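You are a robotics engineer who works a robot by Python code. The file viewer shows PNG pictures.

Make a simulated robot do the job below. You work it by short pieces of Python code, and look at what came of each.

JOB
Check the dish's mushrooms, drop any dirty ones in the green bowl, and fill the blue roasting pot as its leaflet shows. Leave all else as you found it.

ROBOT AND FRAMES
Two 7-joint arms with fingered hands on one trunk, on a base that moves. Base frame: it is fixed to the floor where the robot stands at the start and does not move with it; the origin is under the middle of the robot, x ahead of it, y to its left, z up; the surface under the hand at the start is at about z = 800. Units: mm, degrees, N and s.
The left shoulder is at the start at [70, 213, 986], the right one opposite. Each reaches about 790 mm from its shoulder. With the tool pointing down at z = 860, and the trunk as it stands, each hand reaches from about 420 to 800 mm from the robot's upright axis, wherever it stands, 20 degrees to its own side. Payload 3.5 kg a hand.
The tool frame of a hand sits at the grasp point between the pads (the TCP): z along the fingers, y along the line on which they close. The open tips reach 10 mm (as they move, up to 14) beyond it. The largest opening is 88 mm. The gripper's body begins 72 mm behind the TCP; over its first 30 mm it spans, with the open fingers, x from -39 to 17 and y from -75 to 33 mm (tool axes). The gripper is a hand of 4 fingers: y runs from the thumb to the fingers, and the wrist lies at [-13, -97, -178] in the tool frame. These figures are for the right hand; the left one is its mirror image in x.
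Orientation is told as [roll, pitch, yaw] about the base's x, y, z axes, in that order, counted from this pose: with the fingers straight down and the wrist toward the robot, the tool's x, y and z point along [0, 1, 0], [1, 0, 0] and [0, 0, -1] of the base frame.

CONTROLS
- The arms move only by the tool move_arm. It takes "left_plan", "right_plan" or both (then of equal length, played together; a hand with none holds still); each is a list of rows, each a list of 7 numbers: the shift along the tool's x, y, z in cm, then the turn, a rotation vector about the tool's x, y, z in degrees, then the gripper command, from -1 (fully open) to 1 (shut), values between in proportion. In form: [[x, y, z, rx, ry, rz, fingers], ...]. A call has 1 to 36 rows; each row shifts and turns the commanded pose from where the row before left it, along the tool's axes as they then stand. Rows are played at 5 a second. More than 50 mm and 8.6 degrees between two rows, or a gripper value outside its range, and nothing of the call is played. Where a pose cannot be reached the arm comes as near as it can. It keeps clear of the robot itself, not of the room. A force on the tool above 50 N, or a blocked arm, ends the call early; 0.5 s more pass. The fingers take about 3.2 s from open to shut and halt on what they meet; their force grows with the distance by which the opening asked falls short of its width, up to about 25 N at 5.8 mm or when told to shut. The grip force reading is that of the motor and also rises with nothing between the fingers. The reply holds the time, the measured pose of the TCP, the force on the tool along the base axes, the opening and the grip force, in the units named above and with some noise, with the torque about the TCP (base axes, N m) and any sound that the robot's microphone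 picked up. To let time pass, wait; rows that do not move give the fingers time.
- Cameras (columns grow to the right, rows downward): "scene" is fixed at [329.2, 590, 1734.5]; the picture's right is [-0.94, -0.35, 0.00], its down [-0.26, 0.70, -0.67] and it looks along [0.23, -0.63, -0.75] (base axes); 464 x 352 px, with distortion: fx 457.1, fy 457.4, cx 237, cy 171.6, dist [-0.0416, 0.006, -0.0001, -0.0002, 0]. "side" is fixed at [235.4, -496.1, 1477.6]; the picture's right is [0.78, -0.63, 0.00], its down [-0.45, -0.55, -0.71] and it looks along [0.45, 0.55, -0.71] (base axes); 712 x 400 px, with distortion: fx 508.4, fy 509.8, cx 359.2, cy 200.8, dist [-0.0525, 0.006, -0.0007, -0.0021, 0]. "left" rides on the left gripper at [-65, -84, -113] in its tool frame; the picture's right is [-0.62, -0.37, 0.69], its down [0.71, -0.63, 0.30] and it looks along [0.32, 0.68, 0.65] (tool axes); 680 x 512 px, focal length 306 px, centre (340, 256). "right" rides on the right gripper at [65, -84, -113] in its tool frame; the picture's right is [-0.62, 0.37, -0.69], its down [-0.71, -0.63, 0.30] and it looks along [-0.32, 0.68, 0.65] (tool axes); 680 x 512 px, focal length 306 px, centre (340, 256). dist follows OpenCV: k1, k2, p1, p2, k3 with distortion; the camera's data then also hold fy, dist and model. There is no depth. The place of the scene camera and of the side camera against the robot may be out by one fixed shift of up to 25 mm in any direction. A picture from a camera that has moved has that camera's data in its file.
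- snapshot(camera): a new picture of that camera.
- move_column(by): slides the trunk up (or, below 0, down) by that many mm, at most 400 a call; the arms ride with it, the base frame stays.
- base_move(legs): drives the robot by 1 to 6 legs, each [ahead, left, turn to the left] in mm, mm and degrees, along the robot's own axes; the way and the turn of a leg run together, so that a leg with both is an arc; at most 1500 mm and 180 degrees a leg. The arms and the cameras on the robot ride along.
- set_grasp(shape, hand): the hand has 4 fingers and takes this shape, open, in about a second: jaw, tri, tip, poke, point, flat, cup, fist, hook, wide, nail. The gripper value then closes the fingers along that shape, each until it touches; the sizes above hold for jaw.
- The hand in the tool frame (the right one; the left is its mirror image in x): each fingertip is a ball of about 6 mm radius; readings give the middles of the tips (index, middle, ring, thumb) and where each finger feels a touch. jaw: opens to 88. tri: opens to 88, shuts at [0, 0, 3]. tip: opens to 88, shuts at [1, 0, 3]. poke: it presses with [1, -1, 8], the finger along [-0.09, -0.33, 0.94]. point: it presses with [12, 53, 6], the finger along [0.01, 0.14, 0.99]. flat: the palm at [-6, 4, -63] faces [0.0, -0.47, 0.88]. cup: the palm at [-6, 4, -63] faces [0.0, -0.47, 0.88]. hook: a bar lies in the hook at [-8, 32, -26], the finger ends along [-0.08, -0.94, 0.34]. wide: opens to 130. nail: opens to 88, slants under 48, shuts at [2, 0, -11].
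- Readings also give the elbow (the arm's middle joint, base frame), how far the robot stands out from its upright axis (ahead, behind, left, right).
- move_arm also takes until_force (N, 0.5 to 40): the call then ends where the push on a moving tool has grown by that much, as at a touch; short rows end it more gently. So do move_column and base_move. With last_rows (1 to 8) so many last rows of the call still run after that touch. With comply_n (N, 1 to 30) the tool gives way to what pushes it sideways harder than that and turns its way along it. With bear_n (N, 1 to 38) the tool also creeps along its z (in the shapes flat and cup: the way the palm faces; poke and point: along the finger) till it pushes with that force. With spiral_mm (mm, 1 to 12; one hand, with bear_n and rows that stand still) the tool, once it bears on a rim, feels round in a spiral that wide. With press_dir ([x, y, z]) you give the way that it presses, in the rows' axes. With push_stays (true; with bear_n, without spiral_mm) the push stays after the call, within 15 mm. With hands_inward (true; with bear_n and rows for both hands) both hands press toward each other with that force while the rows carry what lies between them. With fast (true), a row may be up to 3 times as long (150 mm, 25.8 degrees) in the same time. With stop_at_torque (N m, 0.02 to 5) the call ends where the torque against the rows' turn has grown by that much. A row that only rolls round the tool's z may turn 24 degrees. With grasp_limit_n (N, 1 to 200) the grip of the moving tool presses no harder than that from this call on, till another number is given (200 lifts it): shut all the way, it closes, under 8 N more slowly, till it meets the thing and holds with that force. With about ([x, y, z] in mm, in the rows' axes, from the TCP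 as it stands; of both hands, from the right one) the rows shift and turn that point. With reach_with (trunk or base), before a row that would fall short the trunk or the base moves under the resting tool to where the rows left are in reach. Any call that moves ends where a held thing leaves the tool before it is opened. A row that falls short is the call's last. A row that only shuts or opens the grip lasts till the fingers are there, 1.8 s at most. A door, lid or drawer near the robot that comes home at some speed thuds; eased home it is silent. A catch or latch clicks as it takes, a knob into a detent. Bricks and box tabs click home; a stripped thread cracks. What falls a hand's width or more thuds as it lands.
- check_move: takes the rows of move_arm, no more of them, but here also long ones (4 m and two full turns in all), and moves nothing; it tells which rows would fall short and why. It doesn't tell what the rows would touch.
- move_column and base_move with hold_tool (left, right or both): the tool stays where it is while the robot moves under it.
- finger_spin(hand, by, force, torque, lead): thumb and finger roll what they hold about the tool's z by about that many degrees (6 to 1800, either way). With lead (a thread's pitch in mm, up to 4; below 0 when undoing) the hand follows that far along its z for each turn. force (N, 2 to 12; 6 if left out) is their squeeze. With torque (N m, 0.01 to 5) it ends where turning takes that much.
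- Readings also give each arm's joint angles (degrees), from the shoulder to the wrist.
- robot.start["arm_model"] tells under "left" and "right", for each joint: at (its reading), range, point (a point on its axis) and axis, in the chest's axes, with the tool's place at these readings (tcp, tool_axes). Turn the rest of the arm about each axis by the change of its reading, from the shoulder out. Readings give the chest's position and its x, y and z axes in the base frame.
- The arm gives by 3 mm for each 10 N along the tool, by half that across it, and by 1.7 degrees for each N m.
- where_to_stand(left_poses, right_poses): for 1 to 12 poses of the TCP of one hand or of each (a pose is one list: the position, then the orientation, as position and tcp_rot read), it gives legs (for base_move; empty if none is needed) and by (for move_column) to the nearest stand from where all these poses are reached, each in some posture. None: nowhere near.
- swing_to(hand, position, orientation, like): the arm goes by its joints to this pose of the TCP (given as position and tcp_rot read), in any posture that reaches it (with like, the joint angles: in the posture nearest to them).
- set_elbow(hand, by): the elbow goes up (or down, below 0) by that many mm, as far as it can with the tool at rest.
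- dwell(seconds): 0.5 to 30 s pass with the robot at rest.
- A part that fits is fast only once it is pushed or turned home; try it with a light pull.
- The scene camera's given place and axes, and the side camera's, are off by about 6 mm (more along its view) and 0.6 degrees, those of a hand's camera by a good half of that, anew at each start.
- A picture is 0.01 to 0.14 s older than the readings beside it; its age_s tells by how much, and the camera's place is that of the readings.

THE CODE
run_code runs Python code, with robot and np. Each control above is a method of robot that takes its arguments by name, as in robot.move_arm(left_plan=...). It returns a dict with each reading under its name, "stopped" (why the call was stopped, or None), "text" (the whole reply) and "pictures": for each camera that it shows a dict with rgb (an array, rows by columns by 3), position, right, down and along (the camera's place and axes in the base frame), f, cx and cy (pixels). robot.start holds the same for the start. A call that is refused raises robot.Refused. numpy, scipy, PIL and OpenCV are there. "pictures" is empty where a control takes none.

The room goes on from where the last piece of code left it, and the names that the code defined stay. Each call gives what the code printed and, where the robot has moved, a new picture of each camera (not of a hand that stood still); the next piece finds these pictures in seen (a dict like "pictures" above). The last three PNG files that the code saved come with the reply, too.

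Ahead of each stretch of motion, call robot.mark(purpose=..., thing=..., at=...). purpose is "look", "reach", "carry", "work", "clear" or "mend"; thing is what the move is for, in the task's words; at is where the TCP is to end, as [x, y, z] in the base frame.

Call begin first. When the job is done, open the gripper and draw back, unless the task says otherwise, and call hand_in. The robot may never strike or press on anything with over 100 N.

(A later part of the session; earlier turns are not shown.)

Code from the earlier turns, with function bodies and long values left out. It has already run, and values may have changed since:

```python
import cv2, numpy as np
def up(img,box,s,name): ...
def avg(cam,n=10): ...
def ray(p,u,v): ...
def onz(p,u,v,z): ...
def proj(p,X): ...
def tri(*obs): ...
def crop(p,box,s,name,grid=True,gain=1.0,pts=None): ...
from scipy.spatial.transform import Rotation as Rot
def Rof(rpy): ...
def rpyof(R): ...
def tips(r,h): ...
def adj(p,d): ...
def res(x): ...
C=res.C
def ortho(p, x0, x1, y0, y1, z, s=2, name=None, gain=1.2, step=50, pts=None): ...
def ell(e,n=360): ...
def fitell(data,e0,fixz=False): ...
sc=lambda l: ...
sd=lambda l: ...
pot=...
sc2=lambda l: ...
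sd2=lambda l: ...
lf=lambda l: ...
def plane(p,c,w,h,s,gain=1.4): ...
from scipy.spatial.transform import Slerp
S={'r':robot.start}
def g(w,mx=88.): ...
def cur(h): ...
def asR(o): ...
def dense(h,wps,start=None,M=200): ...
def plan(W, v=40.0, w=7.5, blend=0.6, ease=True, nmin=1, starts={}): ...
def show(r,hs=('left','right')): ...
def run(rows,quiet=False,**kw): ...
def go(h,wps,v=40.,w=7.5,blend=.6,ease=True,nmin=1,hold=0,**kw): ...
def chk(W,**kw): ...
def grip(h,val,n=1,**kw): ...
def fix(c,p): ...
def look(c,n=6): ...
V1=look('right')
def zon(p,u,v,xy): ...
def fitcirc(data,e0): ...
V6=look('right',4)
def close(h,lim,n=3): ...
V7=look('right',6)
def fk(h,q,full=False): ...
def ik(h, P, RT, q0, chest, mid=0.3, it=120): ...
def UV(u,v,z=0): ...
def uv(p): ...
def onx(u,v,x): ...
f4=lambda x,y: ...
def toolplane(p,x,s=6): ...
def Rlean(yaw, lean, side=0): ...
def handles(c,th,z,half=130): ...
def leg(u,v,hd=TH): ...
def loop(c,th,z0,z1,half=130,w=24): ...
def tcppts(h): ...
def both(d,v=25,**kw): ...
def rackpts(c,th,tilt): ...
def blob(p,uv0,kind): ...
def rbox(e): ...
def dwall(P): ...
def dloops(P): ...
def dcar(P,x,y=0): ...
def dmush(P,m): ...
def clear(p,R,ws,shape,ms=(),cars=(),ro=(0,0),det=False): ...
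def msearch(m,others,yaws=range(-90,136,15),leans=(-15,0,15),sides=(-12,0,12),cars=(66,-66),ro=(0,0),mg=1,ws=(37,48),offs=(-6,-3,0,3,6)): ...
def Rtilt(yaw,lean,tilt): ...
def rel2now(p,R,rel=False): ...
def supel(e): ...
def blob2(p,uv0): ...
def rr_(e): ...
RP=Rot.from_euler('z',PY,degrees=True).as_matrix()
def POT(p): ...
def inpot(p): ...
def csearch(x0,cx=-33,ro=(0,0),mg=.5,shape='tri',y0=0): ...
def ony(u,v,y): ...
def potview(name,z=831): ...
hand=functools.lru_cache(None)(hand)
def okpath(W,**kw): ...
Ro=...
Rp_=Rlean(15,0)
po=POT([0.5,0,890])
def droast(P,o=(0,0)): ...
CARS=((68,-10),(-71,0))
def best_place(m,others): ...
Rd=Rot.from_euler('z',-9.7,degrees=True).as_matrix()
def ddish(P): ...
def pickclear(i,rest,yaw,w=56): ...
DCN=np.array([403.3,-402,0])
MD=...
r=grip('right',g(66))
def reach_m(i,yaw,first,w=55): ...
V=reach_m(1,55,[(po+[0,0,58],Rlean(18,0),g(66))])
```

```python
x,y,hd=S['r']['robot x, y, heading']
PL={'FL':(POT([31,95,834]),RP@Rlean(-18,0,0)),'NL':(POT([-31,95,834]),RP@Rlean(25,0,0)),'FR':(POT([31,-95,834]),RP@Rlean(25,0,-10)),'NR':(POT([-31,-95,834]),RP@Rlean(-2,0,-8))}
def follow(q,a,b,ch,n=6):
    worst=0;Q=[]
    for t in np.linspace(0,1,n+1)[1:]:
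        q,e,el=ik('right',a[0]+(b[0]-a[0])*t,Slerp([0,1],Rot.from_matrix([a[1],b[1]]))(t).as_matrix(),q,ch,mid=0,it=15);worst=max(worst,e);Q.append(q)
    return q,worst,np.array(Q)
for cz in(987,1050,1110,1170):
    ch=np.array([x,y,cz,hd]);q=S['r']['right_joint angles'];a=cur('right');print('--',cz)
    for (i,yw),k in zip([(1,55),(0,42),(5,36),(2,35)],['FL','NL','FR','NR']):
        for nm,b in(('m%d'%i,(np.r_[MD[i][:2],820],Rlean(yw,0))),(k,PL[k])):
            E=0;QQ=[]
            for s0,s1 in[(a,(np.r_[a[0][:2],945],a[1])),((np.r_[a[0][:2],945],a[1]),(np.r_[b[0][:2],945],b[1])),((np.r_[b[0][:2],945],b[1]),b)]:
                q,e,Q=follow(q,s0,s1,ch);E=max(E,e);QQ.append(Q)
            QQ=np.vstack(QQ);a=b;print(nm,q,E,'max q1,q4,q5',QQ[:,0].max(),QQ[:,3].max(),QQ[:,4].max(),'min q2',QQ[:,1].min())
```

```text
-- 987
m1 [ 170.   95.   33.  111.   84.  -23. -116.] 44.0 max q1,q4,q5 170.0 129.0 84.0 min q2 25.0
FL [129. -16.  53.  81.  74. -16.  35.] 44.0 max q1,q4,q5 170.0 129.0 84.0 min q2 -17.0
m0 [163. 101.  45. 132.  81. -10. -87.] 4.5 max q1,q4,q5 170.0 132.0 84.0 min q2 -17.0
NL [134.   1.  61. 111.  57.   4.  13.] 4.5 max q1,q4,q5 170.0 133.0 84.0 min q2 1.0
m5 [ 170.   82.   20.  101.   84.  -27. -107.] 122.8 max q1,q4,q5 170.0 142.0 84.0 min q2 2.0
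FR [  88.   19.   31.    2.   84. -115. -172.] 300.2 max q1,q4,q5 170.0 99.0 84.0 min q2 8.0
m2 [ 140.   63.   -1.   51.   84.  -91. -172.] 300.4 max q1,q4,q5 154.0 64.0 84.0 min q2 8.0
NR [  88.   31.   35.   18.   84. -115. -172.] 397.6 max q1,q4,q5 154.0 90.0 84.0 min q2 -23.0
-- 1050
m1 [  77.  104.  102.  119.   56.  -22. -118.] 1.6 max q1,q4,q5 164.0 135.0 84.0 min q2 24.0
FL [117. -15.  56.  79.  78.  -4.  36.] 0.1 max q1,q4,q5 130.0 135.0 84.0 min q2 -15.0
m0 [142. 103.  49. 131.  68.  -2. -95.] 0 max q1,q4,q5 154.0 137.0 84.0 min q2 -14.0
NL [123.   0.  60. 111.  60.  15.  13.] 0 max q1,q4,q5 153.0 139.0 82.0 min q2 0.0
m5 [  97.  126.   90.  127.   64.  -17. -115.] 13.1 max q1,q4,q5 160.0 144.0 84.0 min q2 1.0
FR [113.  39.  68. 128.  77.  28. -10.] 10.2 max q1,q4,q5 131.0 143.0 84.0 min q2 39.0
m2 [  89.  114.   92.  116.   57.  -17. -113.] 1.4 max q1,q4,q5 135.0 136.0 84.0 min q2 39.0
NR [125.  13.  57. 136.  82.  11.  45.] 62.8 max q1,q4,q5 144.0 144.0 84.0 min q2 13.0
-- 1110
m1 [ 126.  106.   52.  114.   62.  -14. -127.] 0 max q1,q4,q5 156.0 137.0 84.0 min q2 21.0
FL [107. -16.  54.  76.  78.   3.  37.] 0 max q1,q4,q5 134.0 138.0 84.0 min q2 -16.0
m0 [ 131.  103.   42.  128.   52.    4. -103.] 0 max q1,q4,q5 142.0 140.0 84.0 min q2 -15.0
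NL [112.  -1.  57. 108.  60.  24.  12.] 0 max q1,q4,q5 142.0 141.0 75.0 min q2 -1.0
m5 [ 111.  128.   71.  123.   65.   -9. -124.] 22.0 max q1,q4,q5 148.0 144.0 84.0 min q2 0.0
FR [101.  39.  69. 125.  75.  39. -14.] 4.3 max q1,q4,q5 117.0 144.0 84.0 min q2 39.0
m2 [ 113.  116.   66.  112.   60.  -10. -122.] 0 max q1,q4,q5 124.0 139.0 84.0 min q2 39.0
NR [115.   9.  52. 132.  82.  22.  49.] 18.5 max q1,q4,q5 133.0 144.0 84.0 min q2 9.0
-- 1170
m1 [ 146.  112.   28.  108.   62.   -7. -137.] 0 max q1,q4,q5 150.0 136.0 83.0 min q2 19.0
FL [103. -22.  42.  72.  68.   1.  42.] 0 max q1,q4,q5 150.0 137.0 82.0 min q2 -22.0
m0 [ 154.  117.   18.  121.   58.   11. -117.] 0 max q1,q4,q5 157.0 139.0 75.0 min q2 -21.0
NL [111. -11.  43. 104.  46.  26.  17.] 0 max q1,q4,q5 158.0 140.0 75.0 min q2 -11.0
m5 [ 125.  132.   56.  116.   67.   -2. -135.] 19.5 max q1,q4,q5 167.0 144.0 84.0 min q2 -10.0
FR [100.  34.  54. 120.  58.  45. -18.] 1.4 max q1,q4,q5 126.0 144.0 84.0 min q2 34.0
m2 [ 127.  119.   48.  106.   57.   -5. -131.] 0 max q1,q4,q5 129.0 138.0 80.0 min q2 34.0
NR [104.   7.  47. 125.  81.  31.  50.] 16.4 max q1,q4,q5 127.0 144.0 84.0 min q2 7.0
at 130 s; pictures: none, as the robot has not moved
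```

```python
def evalstand(bx,by,bh,cz,verbose=False,seq=[(1,55),(0,42),(5,36),(2,35)]):
    ch=np.array([bx,by,cz,bh]);q=S['r']['right_joint angles'];a=cur('right');q,_,_=ik('right',a[0],a[1],q,ch,mid=0,it=30);EE=0;QA=[]
    for (i,yw),k in zip(seq,['FL','NL','FR','NR']):
        for nm,b in(('m%d'%i,(np.r_[MD[i][:2],820],Rlean(yw,0))),(k,PL[k])):
            E=0
            for s0,s1 in[(a,(np.r_[a[0][:2],940],a[1])),((np.r_[a[0][:2],940],a[1]),(np.r_[b[0][:2],940],b[1])),((np.r_[b[0][:2],940],b[1]),b)]:
                q,e,Q=follow(q,s0,s1,ch,5);E=max(E,e);QA.append(Q)
            a=b;EE=max(EE,E)
            if verbose:print(nm,q,E)
    QA=np.vstack(QA);return EE,QA[:,0].max(),QA[:,3].min(),QA[:,3].max(),int((QA[:,4]>=83).sum()),QA[:,1].min()
for cz in(987,1060,1120):
    for bx,by,bh in[(30,-50,4.8),(0,-50,4.8),(0,-20,4.8),(20,0,4.8),(20,-10,0),(-20,-30,4.8),(30,30,0)]:
        print(cz,bx,by,bh,evalstand(bx,by,bh,cz))
```

```text
987 30 -50 4.8 (97.6, np.float64(170.0), np.float64(59.0), np.float64(135.0), 38, np.float64(-19.0))
987 0 -50 4.8 (77.5, np.float64(170.0), np.float64(42.0), np.float64(128.0), 26, np.float64(-23.0))
987 0 -20 4.8 (72.0, np.float64(170.0), np.float64(54.0), np.float64(126.0), 30, np.float64(-15.0))
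987 20 0 4.8 (78.3, np.float64(170.0), np.float64(61.0), np.float64(130.0), 40, np.float64(-8.0))
987 20 -10 0 (59.4, np.float64(170.0), np.float64(57.0), np.float64(126.0), 25, np.float64(-18.0))
987 -20 -30 4.8 (60.6, np.float64(170.0), np.float64(38.0), np.float64(122.0), 25, np.float64(-22.0))
987 30 30 0 (54.7, np.float64(170.0), np.float64(63.0), np.float64(129.0), 28, np.float64(-8.0))
1060 30 -50 4.8 (94.4, np.float64(170.0), np.float64(67.0), np.float64(141.0), 30, np.float64(-17.0))
1060 0 -50 4.8 (1.1, np.float64(161.0), np.float64(54.0), np.float64(134.0), 14, np.float64(-19.0))
1060 0 -20 4.8 (2.3, np.float64(163.0), np.float64(63.0), np.float64(132.0), 14, np.float64(-12.0))
1060 20 0 4.8 (78.2, np.float64(170.0), np.float64(67.0), np.float64(135.0), 38, np.float64(-8.0))
1060 20 -10 0 (6.2, np.float64(160.0), np.float64(66.0), np.float64(132.0), 15, np.float64(-16.0))
1060 -20 -30 4.8 (4.8, np.float64(162.0), np.float64(51.0), np.float64(128.0), 14, np.float64(-17.0))
1060 30 30 0 (54.6, np.float64(170.0), np.float64(71.0), np.float64(132.0), 25, np.float64(-8.0))
1120 30 -50 4.8 (0, np.float64(158.0), np.float64(67.0), np.float64(143.0), 7, np.float64(-18.0))
1120 0 -50 4.8 (0, np.float64(162.0), np.float64(54.0), np.float64(136.0), 6, np.float64(-20.0))
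1120 0 -20 4.8 (0, np.float64(165.0), np.float64(64.0), np.float64(134.0), 6, np.float64(-14.0))
1120 20 0 4.8 (0, np.float64(166.0), np.float64(75.0), np.float64(136.0), 7, np.float64(-9.0))
1120 20 -10 0 (0, np.float64(163.0), np.float64(65.0), np.float64(134.0), 4, np.float64(-17.0))
1120 -20 -30 4.8 (0, np.float64(169.0), np.float64(52.0), np.float64(130.0), 5, np.float64(-17.0))
1120 30 30 0 (0, np.float64(163.0), np.float64(78.0), np.float64(134.0), 6, np.float64(-9.0))
at 130 s; pictures: none, as the robot has not moved
```

```python
robot.mark(purpose='clear',thing='onion slice',at=[534,-98,1014])
r=robot.move_column(by=125);S['r']=r;show(r,['right'])
def longrows(wps,start=None):
    p,R=start or cur('right');rows=[]
    for p2,R2 in wps:
        rows.append([*map(float,R.T@(np.array(p2)-p)/10),*map(float,np.degrees(Rot.from_matrix(R.T@R2).as_rotvec())),0]);p,R=np.array(p2,float),R2
    return rows
seq=[(1,55),(0,42),(5,36),(2,35)];wps=[]
for (i,yw),k in zip(seq,['FL','NL','FR','NR']):
    one=[]
    for b in((np.r_[MD[i][:2],820],Rlean(yw,0)),PL[k]): one+=[(np.r_[b[0][:2],940],b[1]),b,(np.r_[b[0][:2],940],b[1])]
    print(i,k,robot.check_move(right_plan=longrows(wps[-6:]+one))['text'].split('\n')[0]);wps+=one
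```

```text
t 132.2 stopped: None | base [68.9, -57.1, 4.8] chest z 1110.8
right [534.9, -97.6, 1013.0] [-0.1, 0.3, 14.8] F [-0.2, 0.6, 0.3] T [0.01, 0.0, -0.02] w 66.9 gf 0.0 
  tips [[7.6, 39.2, 3.7], [-6.6, 39.2, 3.3], [-21.2, -6.4, -45.4], [-0.2, -40.0, 2.2]] q [141.7, 25.6, 61.1, 123.2, 58.2, 0.6, -4.1]
1 FL every row is in reach
0 NL every row is in reach
5 FR right hand would fall short: row 7, 8, 9, 10 (row 7: joint 4 at its end (1 is at the shoulder); short by 335.0 mm and 17.0 degrees; another posture of the arm reaches the last pose; with reach_with the robot looks for a place from which the rows are in reach)
2 NR right hand would fall short: row 1, 2, 4, 10, 11, 12 (row 1: joint 4 at its end (1 is at the shoulder); short by 266.0 mm and 14.0 degrees; another posture of the arm reaches the last pose; with reach_with the robot looks for a place from which the rows are in reach)
at 132 s; pictures: scene, right, left, side
```

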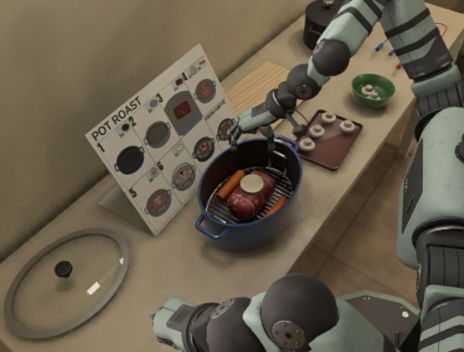

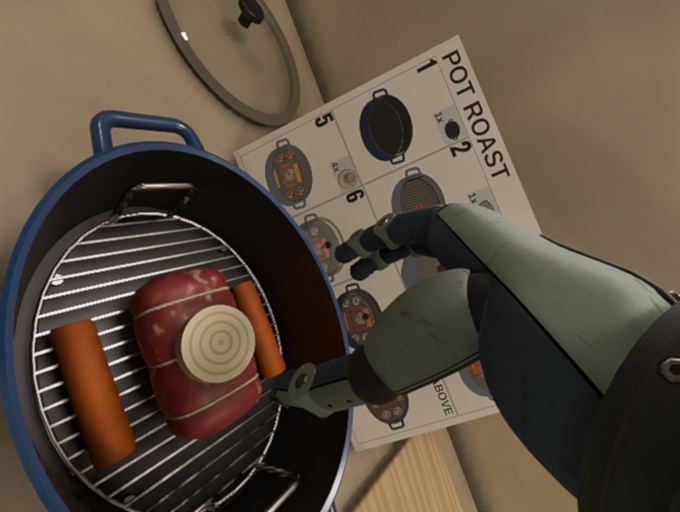

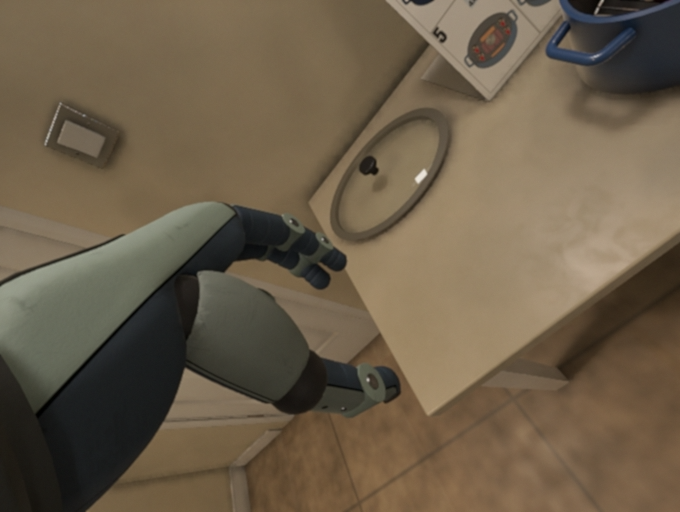

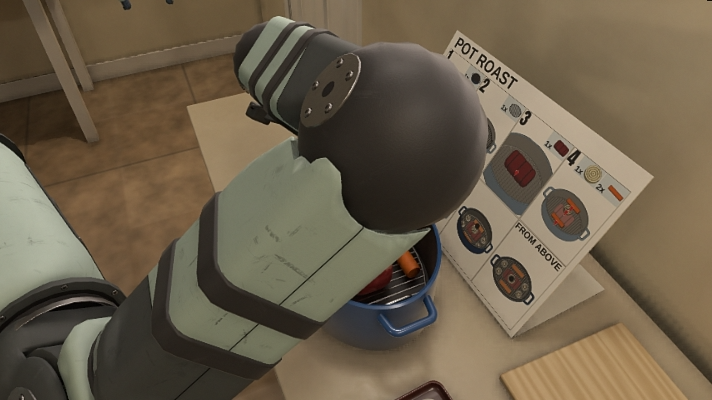

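```python
VPOT=look('right',4)
def reach_m(i,yaw,pre,w=55):
    m=MD[i];Rm=Rlean(yaw,0)
    W={'right':pre+[([m[0],m[1],895],Rm,g(w)),([m[0],m[1],853],Rm)]}
    ok,t=okpath({'right':W['right']+[([m[0],m[1],820],Rm)]},v=34,blend=.5);print(t)
    if not ok: return None
    robot.mark(purpose='reach',thing='clean mushroom',at=[float(m[0]),float(m[1]),820])
    run(plan(W,v=34,blend=.5));V=look('right',3)
    crop(V,(180,180,480,480),4,'a.png',gain=1.3,pts=[m]);return V
V=reach_m(1,55,[([470,-340,965],Rlean(45,0),g(55))])
```

```text
every row is in reach
t 135.9 stopped: None | base [68.9, -57.1, 4.8] chest z 1111.4
right [439.1, -412.4, 855.7] [0.3, -0.1, 54.7] F [0.7, 0.5, 0.8] T [-0.01, -0.01, 0.04] w 56.7 gf 0.1 
  tips [[7.5, 32.8, 4.2], [-6.7, 33.8, 2.4], [-21.2, -6.4, -45.4], [-0.4, -35.1, 3.1]] q [125.8, 106.7, 60.2, 117.2, 68.4, -15.7, -123.8]
   right joints allow a turn about the tool's z of : [70.0, -50.0]
at 136 s; pictures: scene, right, side, a.png
```

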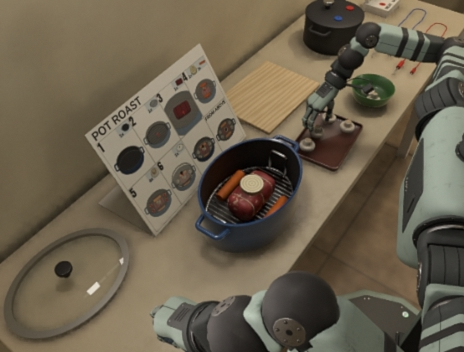

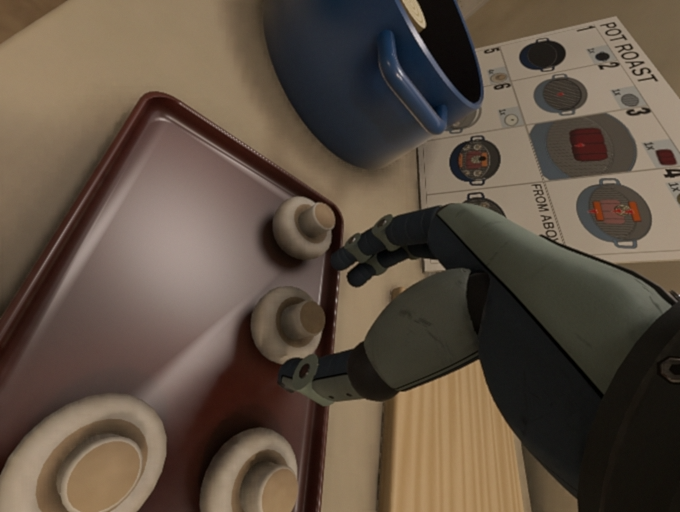

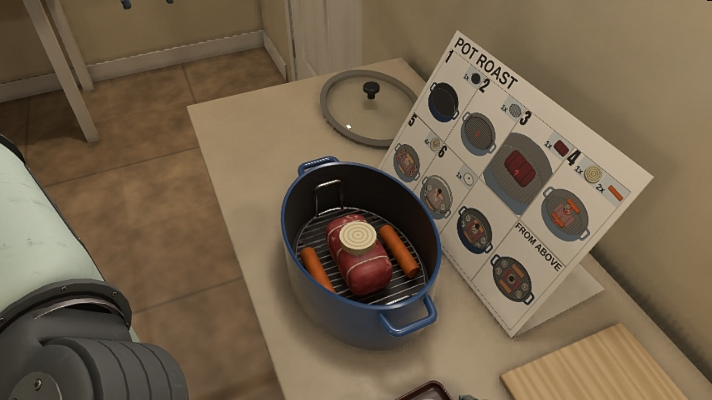

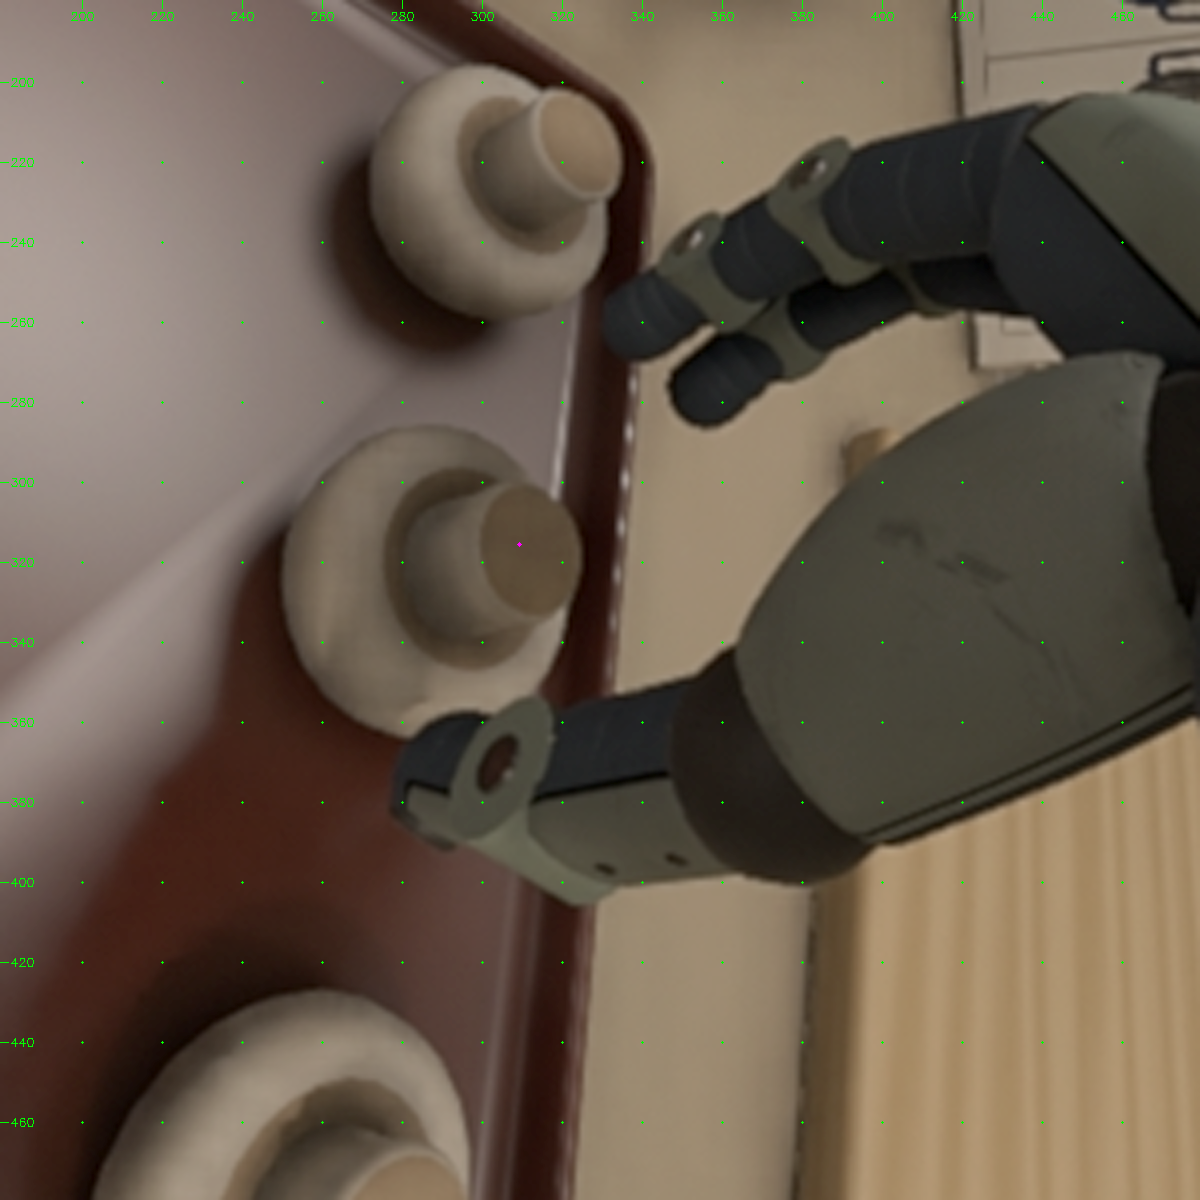

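```python
def pick_m(V,uvp,yaw,off=(0,0)):
    m=onz(V,*uvp,839.5);print('m',m.round(1))
    r=go('right',[([m[0]+off[0],m[1]+off[1],842],Rlean(yaw,0)),([m[0]+off[0],m[1]+off[1],819.8],Rlean(yaw,0))],v=12,blend=.4,quiet=True)
    print(r['right_position'],r['right_ft_force'],r.get('right_touch'))
    if abs(r['right_ft_force'][2])>3 or r['stopped']: return False
    r=close('right',8,3);t=r.get('right_touch')
    return bool(t) and t[3] is not None and (t[0] is not None or t[1] is not None) and r['right_grasp_force']>5 and t[3][2]<4
def carry_m(k,pre,up=50):
    p,R=PL[k];p0,R0_=cur('right')
    W={'right':[(p0+[0,0,60],R0_,1)]+pre+[(np.r_[p[:2],935],R),(p+[0,0,up],R)]}
    ok,t=okpath({'right':W['right']+[(p,R)]},v=34,blend=.5);print(t)
    if not ok: return None
    robot.mark(purpose='carry',thing='clean mushroom',at=[float(v) for v in p])
    run(plan(W,v=34,blend=.5));V=look('right',3);print(inpot(cur('right')[0]))
    crop(V,(60,60,560,512),2,'a.png',gain=1.6,grid=False,pts=np.r_[ell(pot,90),ell([p[0],p[1],832,22,22,0],20)]);return V
if pick_m(V,(312,317),55):
    V=carry_m('FL',[([485,-350,945],Rlean(42,0)),(POT([20,-30,950]),Rlean(-2,0)),(POT([31,80,948]),Rlean(-29,0))])
```

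```text
m [ 440.1 -413.7  839.5]
[438.6, -413.4, 818.2] [0.5, 0.5, 0.8] None
t 139.4 stopped: None | base [68.9, -57.1, 4.8] chest z 1111.4
right [438.6, -413.7, 817.9] [-0.2, 0.1, 55.0] F [0.2, -0.4, -0.5] T [0.02, 0.02, 0.01] w 31.3 gf 7.8 
  tips [[6.8, 19.7, 3.0], [-6.7, 18.3, 3.0], [-20.9, -5.9, -52.3], [0.4, -25.6, 1.8]] q [123.5, 106.1, 53.0, 115.1, 60.6, -13.3, -127.6]
   left_mean force : [-0.05, -0.09, 0.1]
   right_mean force : [-0.02, 0.1, -0.13]
   right_touch : [[6.0, 16.8, 2.5], [-6.5, 16.2, 0.9], None, [-0.1, -22.1, 1.2]]
   right joints allow a turn about the tool's z of : [70.0, -50.0]
every row is in reach
t 144.2 stopped: None | base [68.9, -57.1, 4.8] chest z 1111.3
right [585.9, -11.7, 884.3] [0.1, -0.3, -32.2] F [0.2, 0.3, -0.9] T [-0.01, -0.01, 0.0] w 31.4 gf 8.4 
  tips [[6.8, 19.7, 3.0], [-6.7, 18.3, 3.0], [-20.3, -3.8, -54.8], [0.5, -24.5, 1.9]] q [121.3, -18.1, 49.6, 84.0, 70.5, -8.3, 42.3]
   right_touch : [[6.1, 16.5, 2.4], [-6.9, 16.4, 1.5], None, [1.0, -22.2, -0.6]]
   right joints allow a turn about the tool's z of : [0.0, -230.0]
[ 28.6  96.3 884.3]
at 144 s; pictures: scene, right, side, a.png
```

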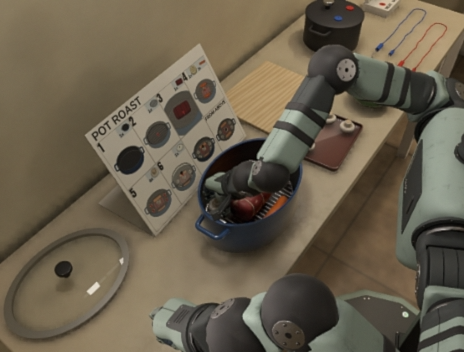

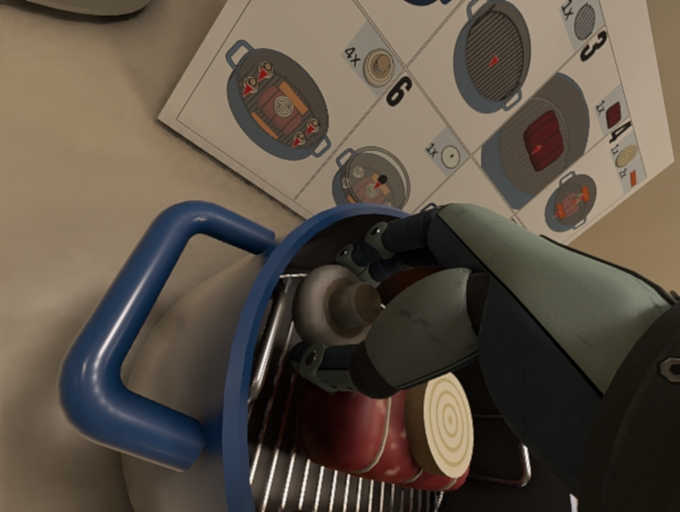

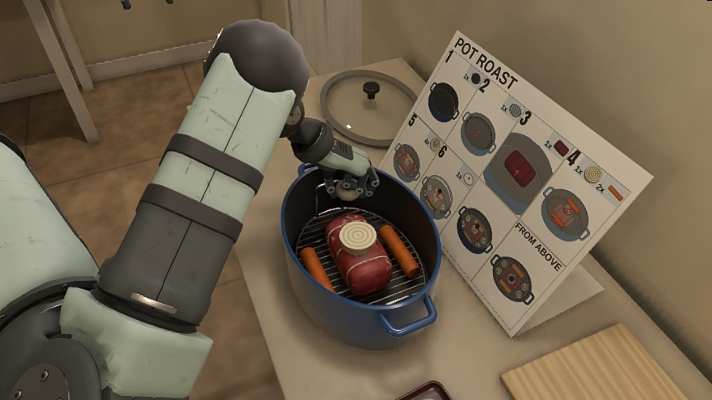

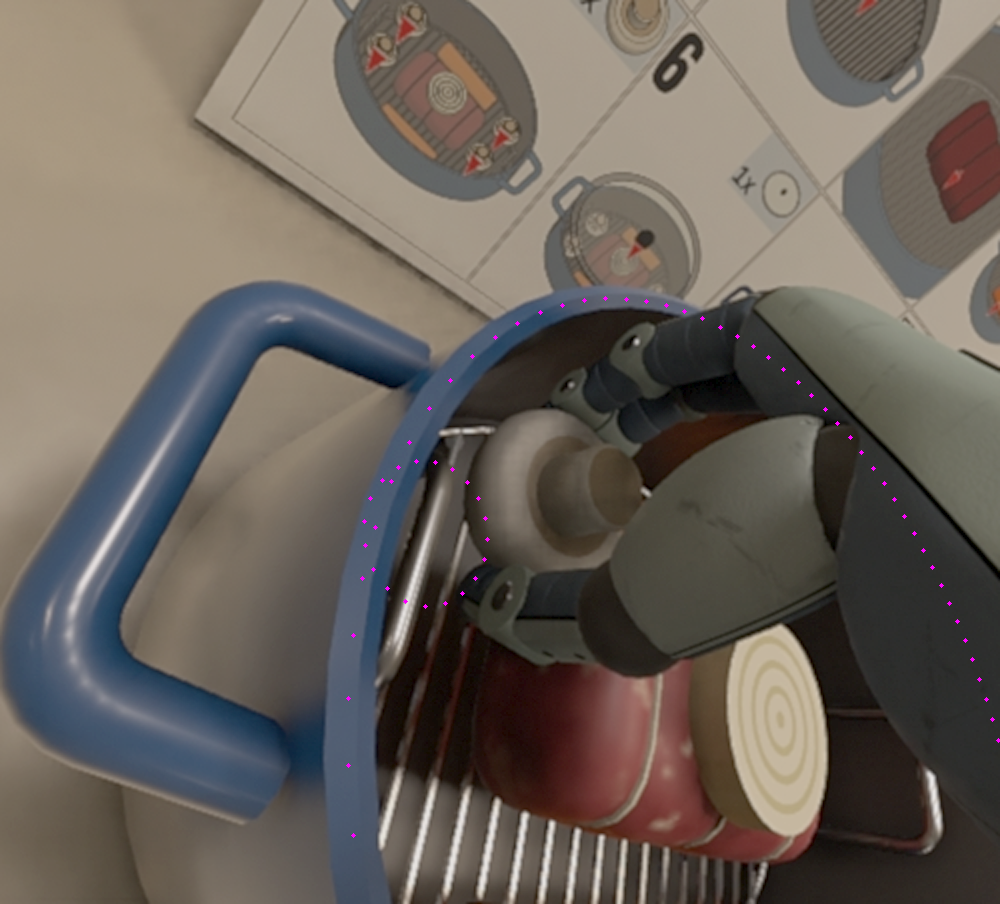

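```python
def place_m(k,xy,z=830.5,w=47):
    R=PL[k][1];p=POT([xy[0],xy[1],z])
    print(clear(np.array([xy[0],xy[1],z]),RP.T@R,(32,w),'tri',[(-xy[0],xy[1])],CARS,det=True))
    r=go('right',[(p+[0,0,25],R,1),(p,R,1)],v=6,ease=False,blend=.3,until_force=2)
    print(inpot(cur('right')[0]))
    if cur('right')[0][2]<z+6:
        robot.mark(purpose='clear',thing='clean mushroom',at=[float(p[0]),float(p[1]),935])
        r=grip('right',g(w))
    V=look('right',3);SD=look('side',4)
    crop(V,(160,160,500,480),3,'a.png',gain=1.8,grid=False);crop(SD,(270,145,460,360),5,'b.png',gain=1.4,grid=False)
place_m('FL',(32,95))
```

```text
{'wall': 3.3, 'roast': 2.8, 'loops': 9.6, 'rack': 0.5, 'm0': 4.8, 'c0': 30.1, 'c1': 73.2}
t 146.9 stopped: None | base [68.9, -57.1, 4.8] chest z 1111.3
right [588.6, -13.5, 831.7] [0.1, 0.2, -32.8] F [-1.1, -0.5, -0.4] T [0.02, 0.0, -0.02] w 31.6 gf 8.6 
  tips [[7.7, 18.3, 2.7], [-6.7, 18.3, 3.0], [-20.3, -3.8, -54.8], [1.2, -25.7, 2.5]] q [113.9, -19.9, 45.2, 81.2, 67.7, -4.3, 44.6]
   right_touch : [[6.9, 15.6, 1.5], [-6.6, 14.7, 0.6], None, [1.1, -22.0, 0.0]]
   right joints allow a turn about the tool's z of : [0.0, -200.0]
[ 31.7  95.3 831.7]
t 148.4 stopped: None | base [68.9, -57.1, 4.8] chest z 1111.3
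right [588.5, -13.5, 831.8] [0.1, 0.2, -32.8] F [0.2, -0.9, -0.3] T [0.0, -0.01, 0.04] w 46.5 gf 0.1 
  tips [[7.3, 28.9, 2.4], [-6.9, 29.3, 2.8], [-21.5, -6.0, -46.9], [0.8, -31.4, 2.4]] q [113.9, -19.9, 45.2, 81.2, 67.7, -4.3, 44.6]
   left_mean force : [0.09, -0.16, -0.12]
   right_mean force : [-0.32, -0.04, -0.13]
   right joints allow a turn about the tool's z of : [0.0, -200.0]
at 148 s; pictures: scene, right, side, a.png, b.png
```

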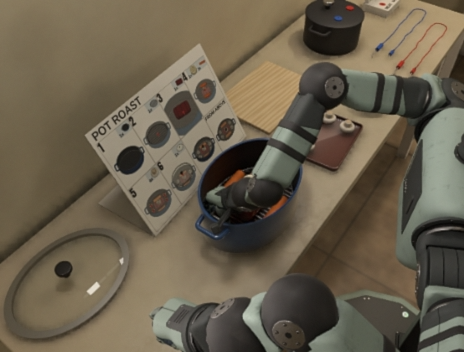

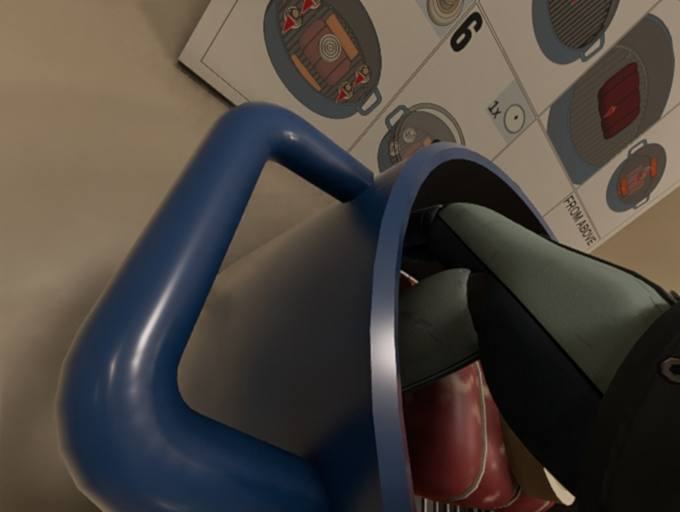

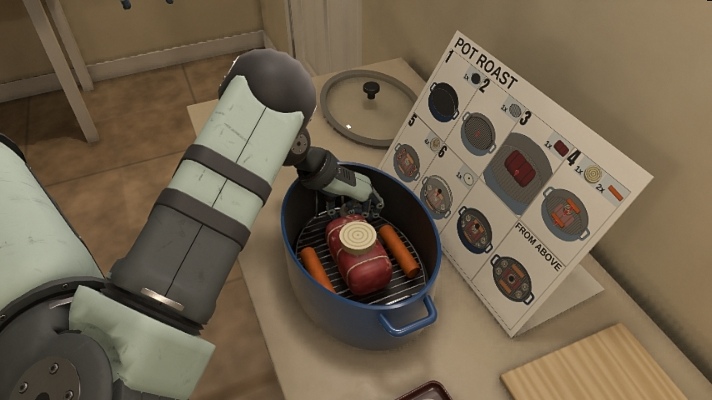

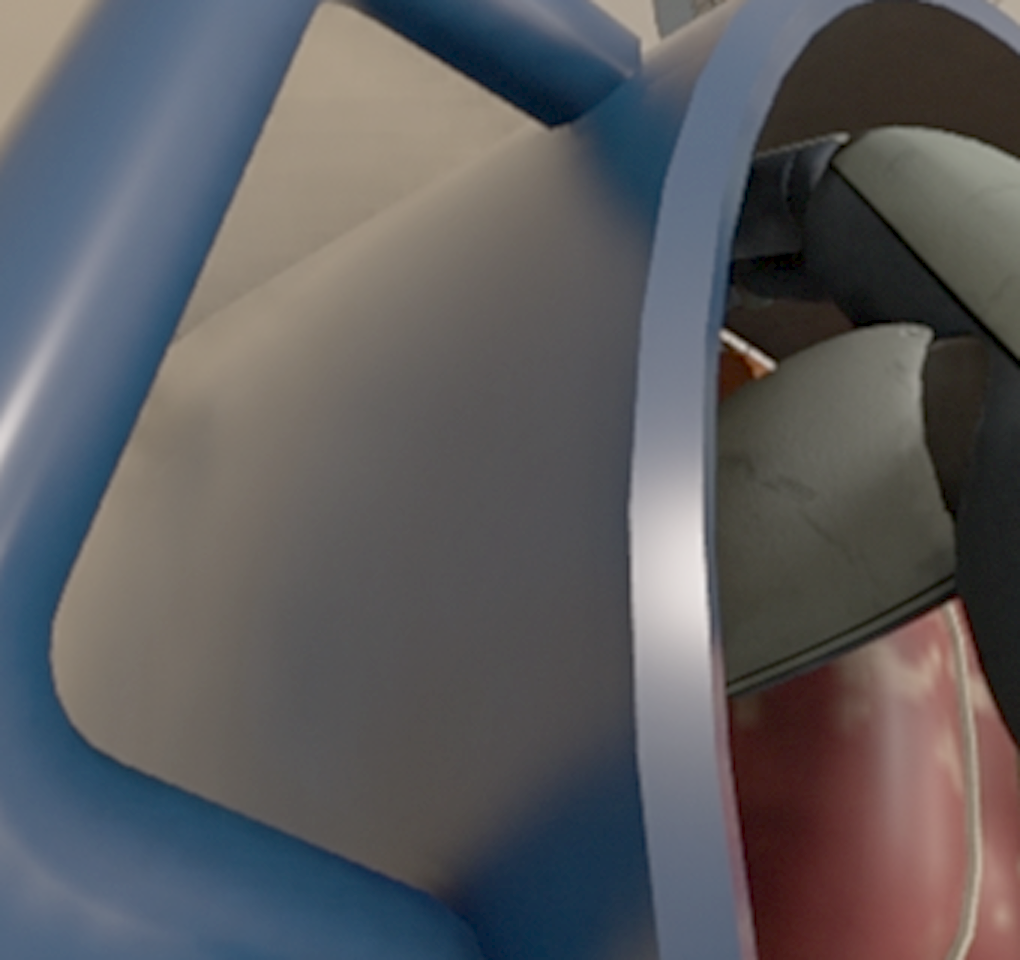

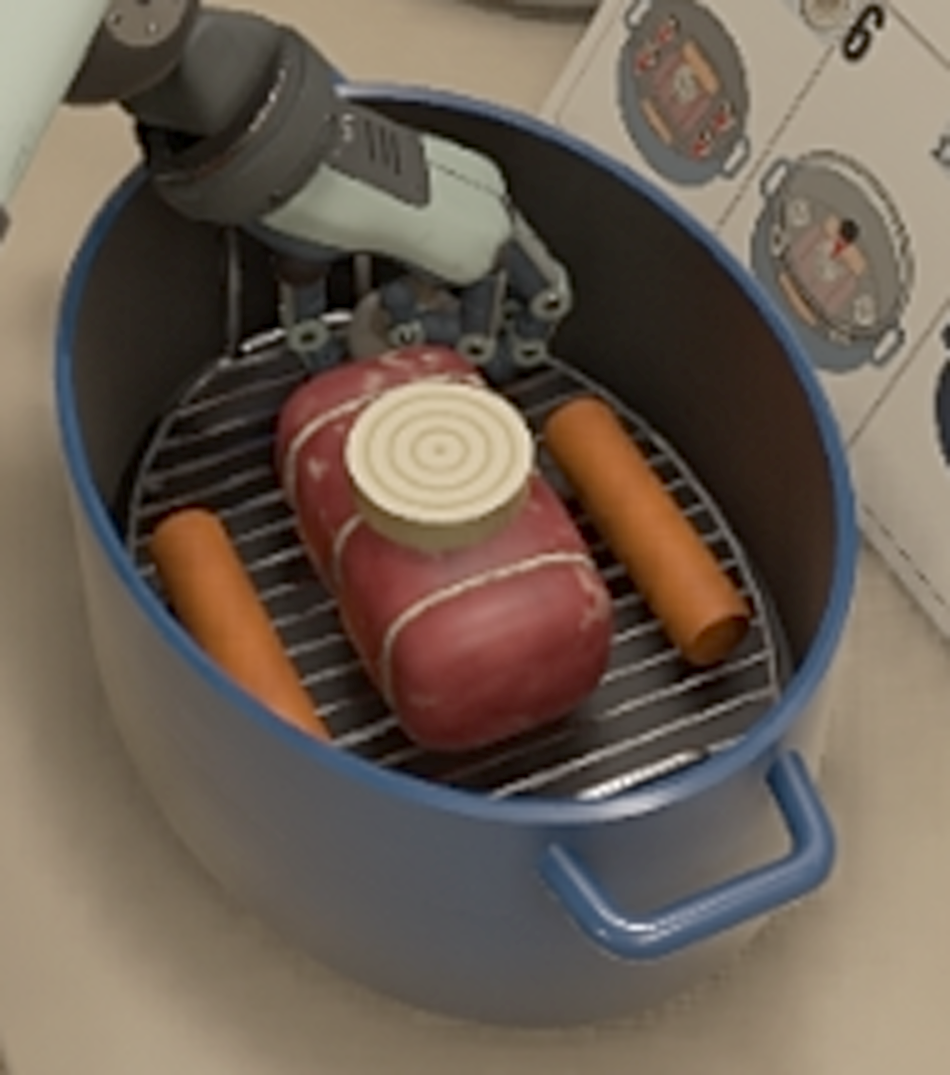

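```python
p,R=cur('right')
V=reach_m(0,43,[(p+[0,0,112],R,g(47)),(POT([20,-30,950]),Rlean(-5,0)),([470,-310,945],Rlean(36,0),g(52))],w=52)
SD=look('side',5);SC=look('scene',5);potview('b.png',852)
```

```text
every row is in reach
t 153.0 stopped: None | base [68.9, -57.1, 4.8] chest z 1111.0
right [449.9, -351.5, 851.6] [0.3, 0.1, 42.7] F [0.2, 1.1, -0.4] T [-0.02, 0.01, 0.0] w 50.8 gf 0.0 
  tips [[7.4, 31.5, 3.3], [-7.7, 32.1, 3.0], [-21.5, -6.0, -46.9], [0.1, -33.3, 1.3]] q [140.0, 105.7, 44.9, 130.5, 64.1, 0.6, -99.9]
   right joints allow a turn about the tool's z of : [40.0, -140.0]
at 153 s; pictures: scene, right, side, a.png, b.png
```

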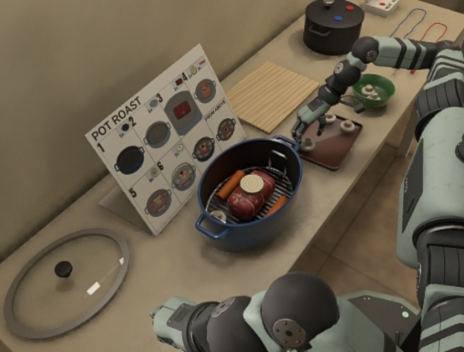

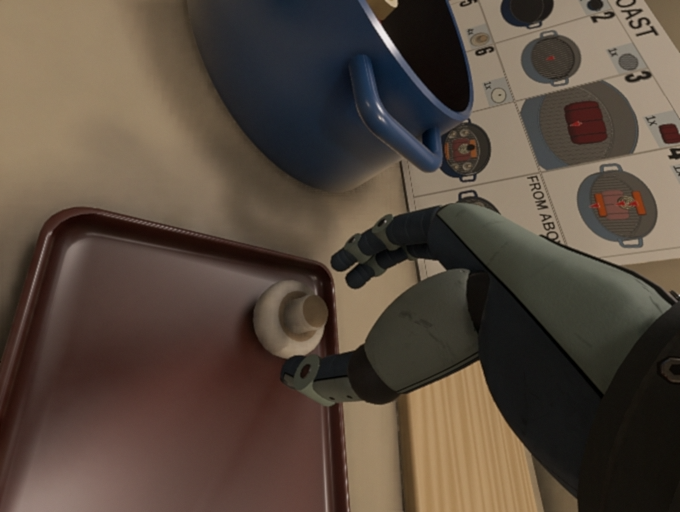

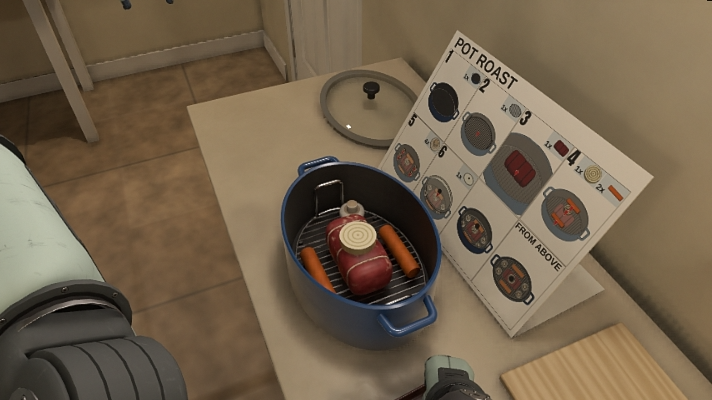

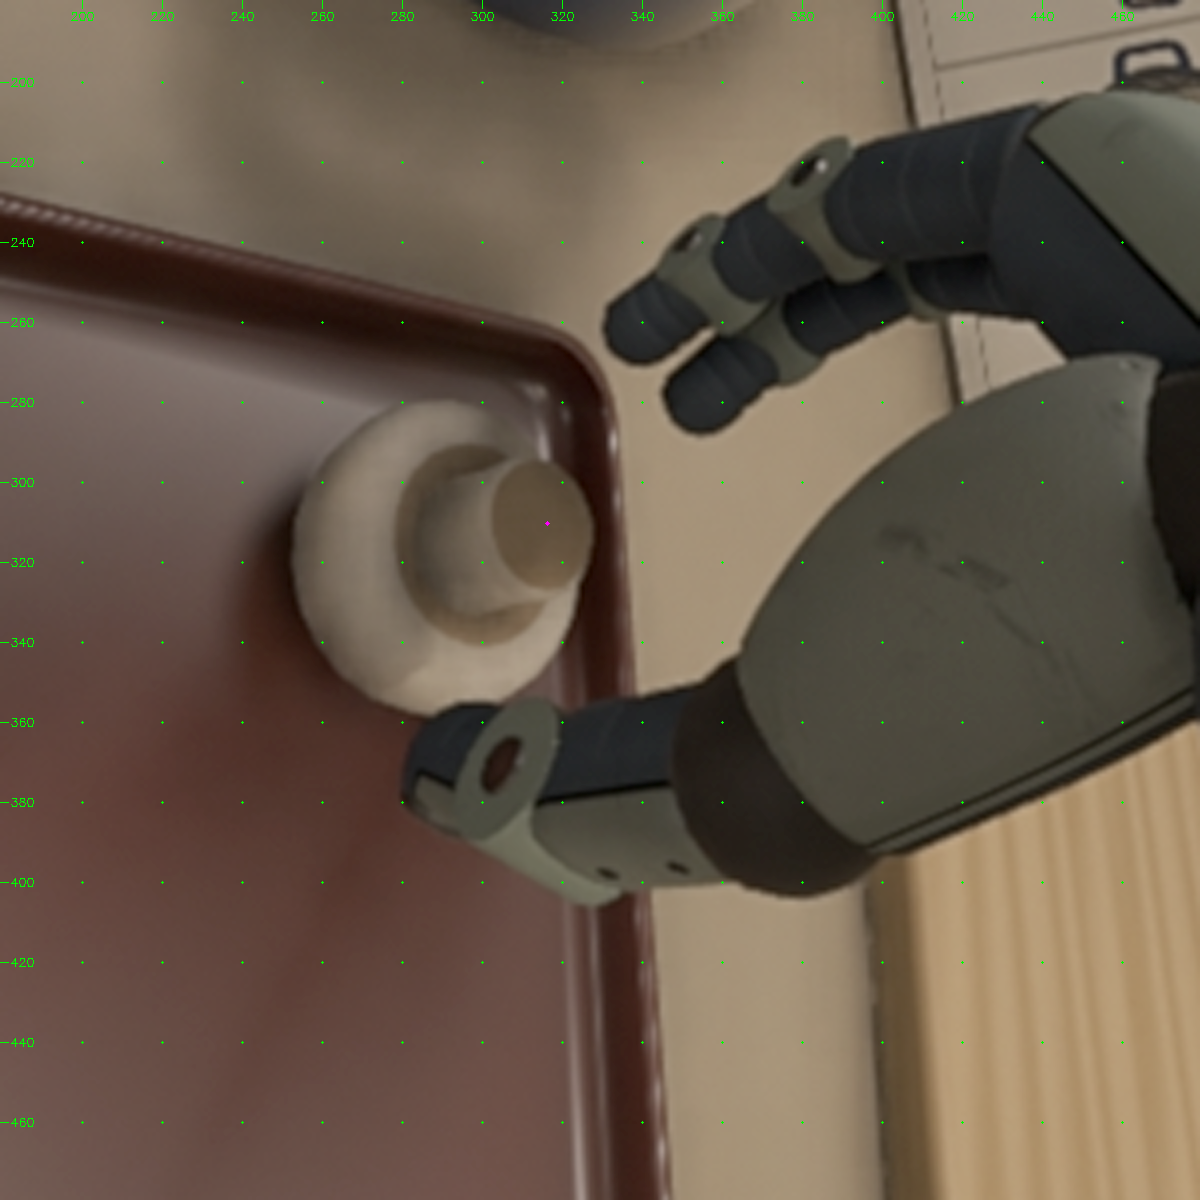

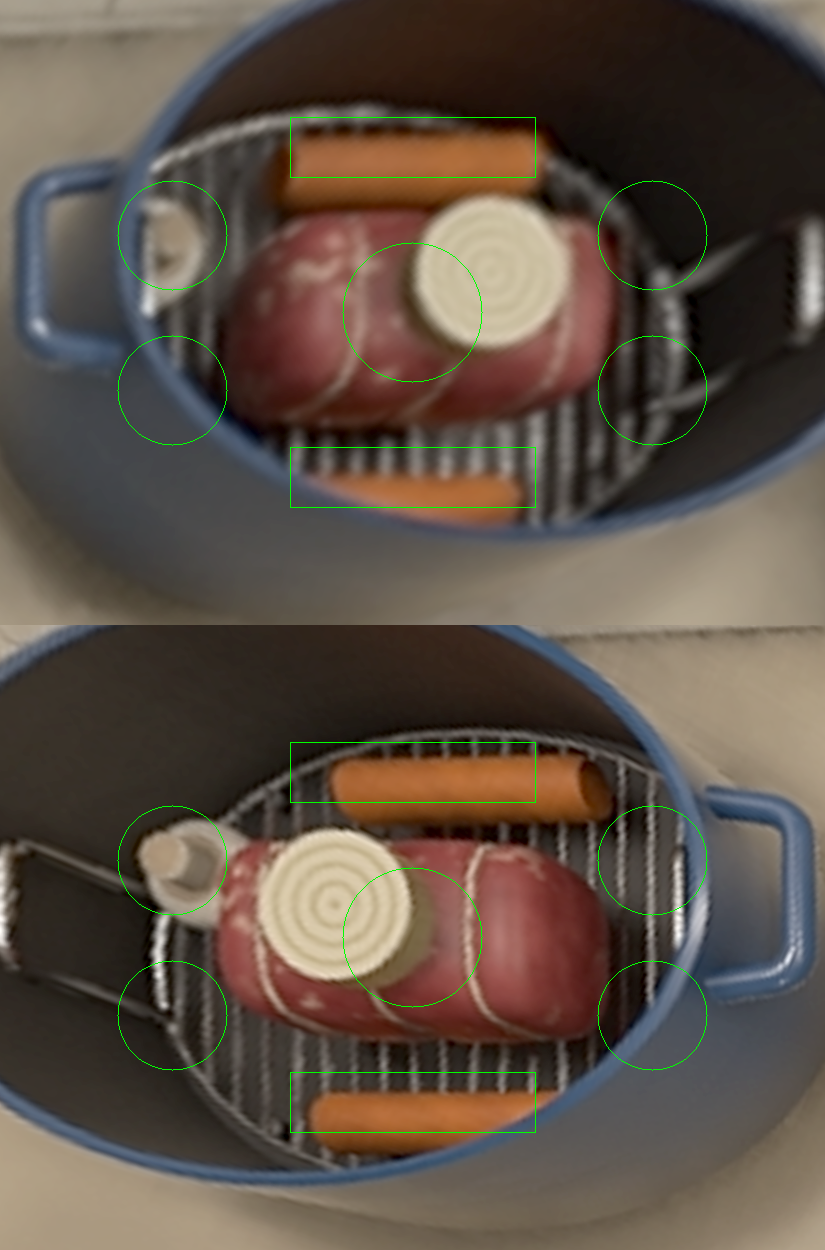

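```python
if pick_m(V,(315.3,310.6),43,(-0.8,-0.3)):
    V=carry_m('NL',[([470,-310,950],Rlean(39,0)),(POT([-20,-30,950]),Rlean(22,0)),(POT([-30,80,948]),Rlean(12,0))])
```

```text
m [ 450.4 -349.1  839.5]
[451.2, -347.4, 821.5] [0.3, 0.0, 0.1] None
t 156.1 stopped: None | base [68.9, -57.1, 4.8] chest z 1111.0
right [451.3, -347.6, 821.2] [-0.3, 0.0, 43.4] F [0.4, 0.1, 0.0] T [-0.01, 0.02, -0.01] w 36.8 gf 7.4 
  tips [[6.7, 23.6, 2.8], [-5.6, 24.5, 3.4], [-20.8, -6.6, -51.9], [0.9, -25.2, 1.8]] q [137.9, 105.9, 38.2, 128.6, 56.9, 4.2, -105.4]
   left_mean force : [-0.13, -0.07, 0.1]
   right_mean force : [-0.04, 0.09, 0.28]
   right_touch : [[5.6, 21.0, 3.2], [-6.3, 19.4, 2.0], None, [1.1, -21.3, 1.2]]
   right joints allow a turn about the tool's z of : [50.0, -150.0]
every row is in reach
t 160.6 stopped: None | base [68.9, -57.1, 4.8] chest z 1110.6
right [528.4, 2.4, 885.3] [0.1, 0.1, 10.3] F [-0.1, -0.8, 0.2] T [0.01, 0.01, 0.0] w 35.9 gf 8.0 
  tips [[7.6, 23.7, 3.3], [-5.6, 24.5, 3.4], [-21.0, -2.5, -55.3], [0.9, -24.9, 1.7]] q [122.6, -0.9, 58.7, 112.0, 58.7, 16.5, 15.1]
   right_touch : [[7.5, 20.2, 3.3], [-5.8, 19.7, 1.4], None, [1.1, -21.5, 2.0]]
   right joints allow a turn about the tool's z of : [50.0, -190.0]
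[-30.6  95.4 885.3]
at 161 s; pictures: scene, right, side, a.png
```

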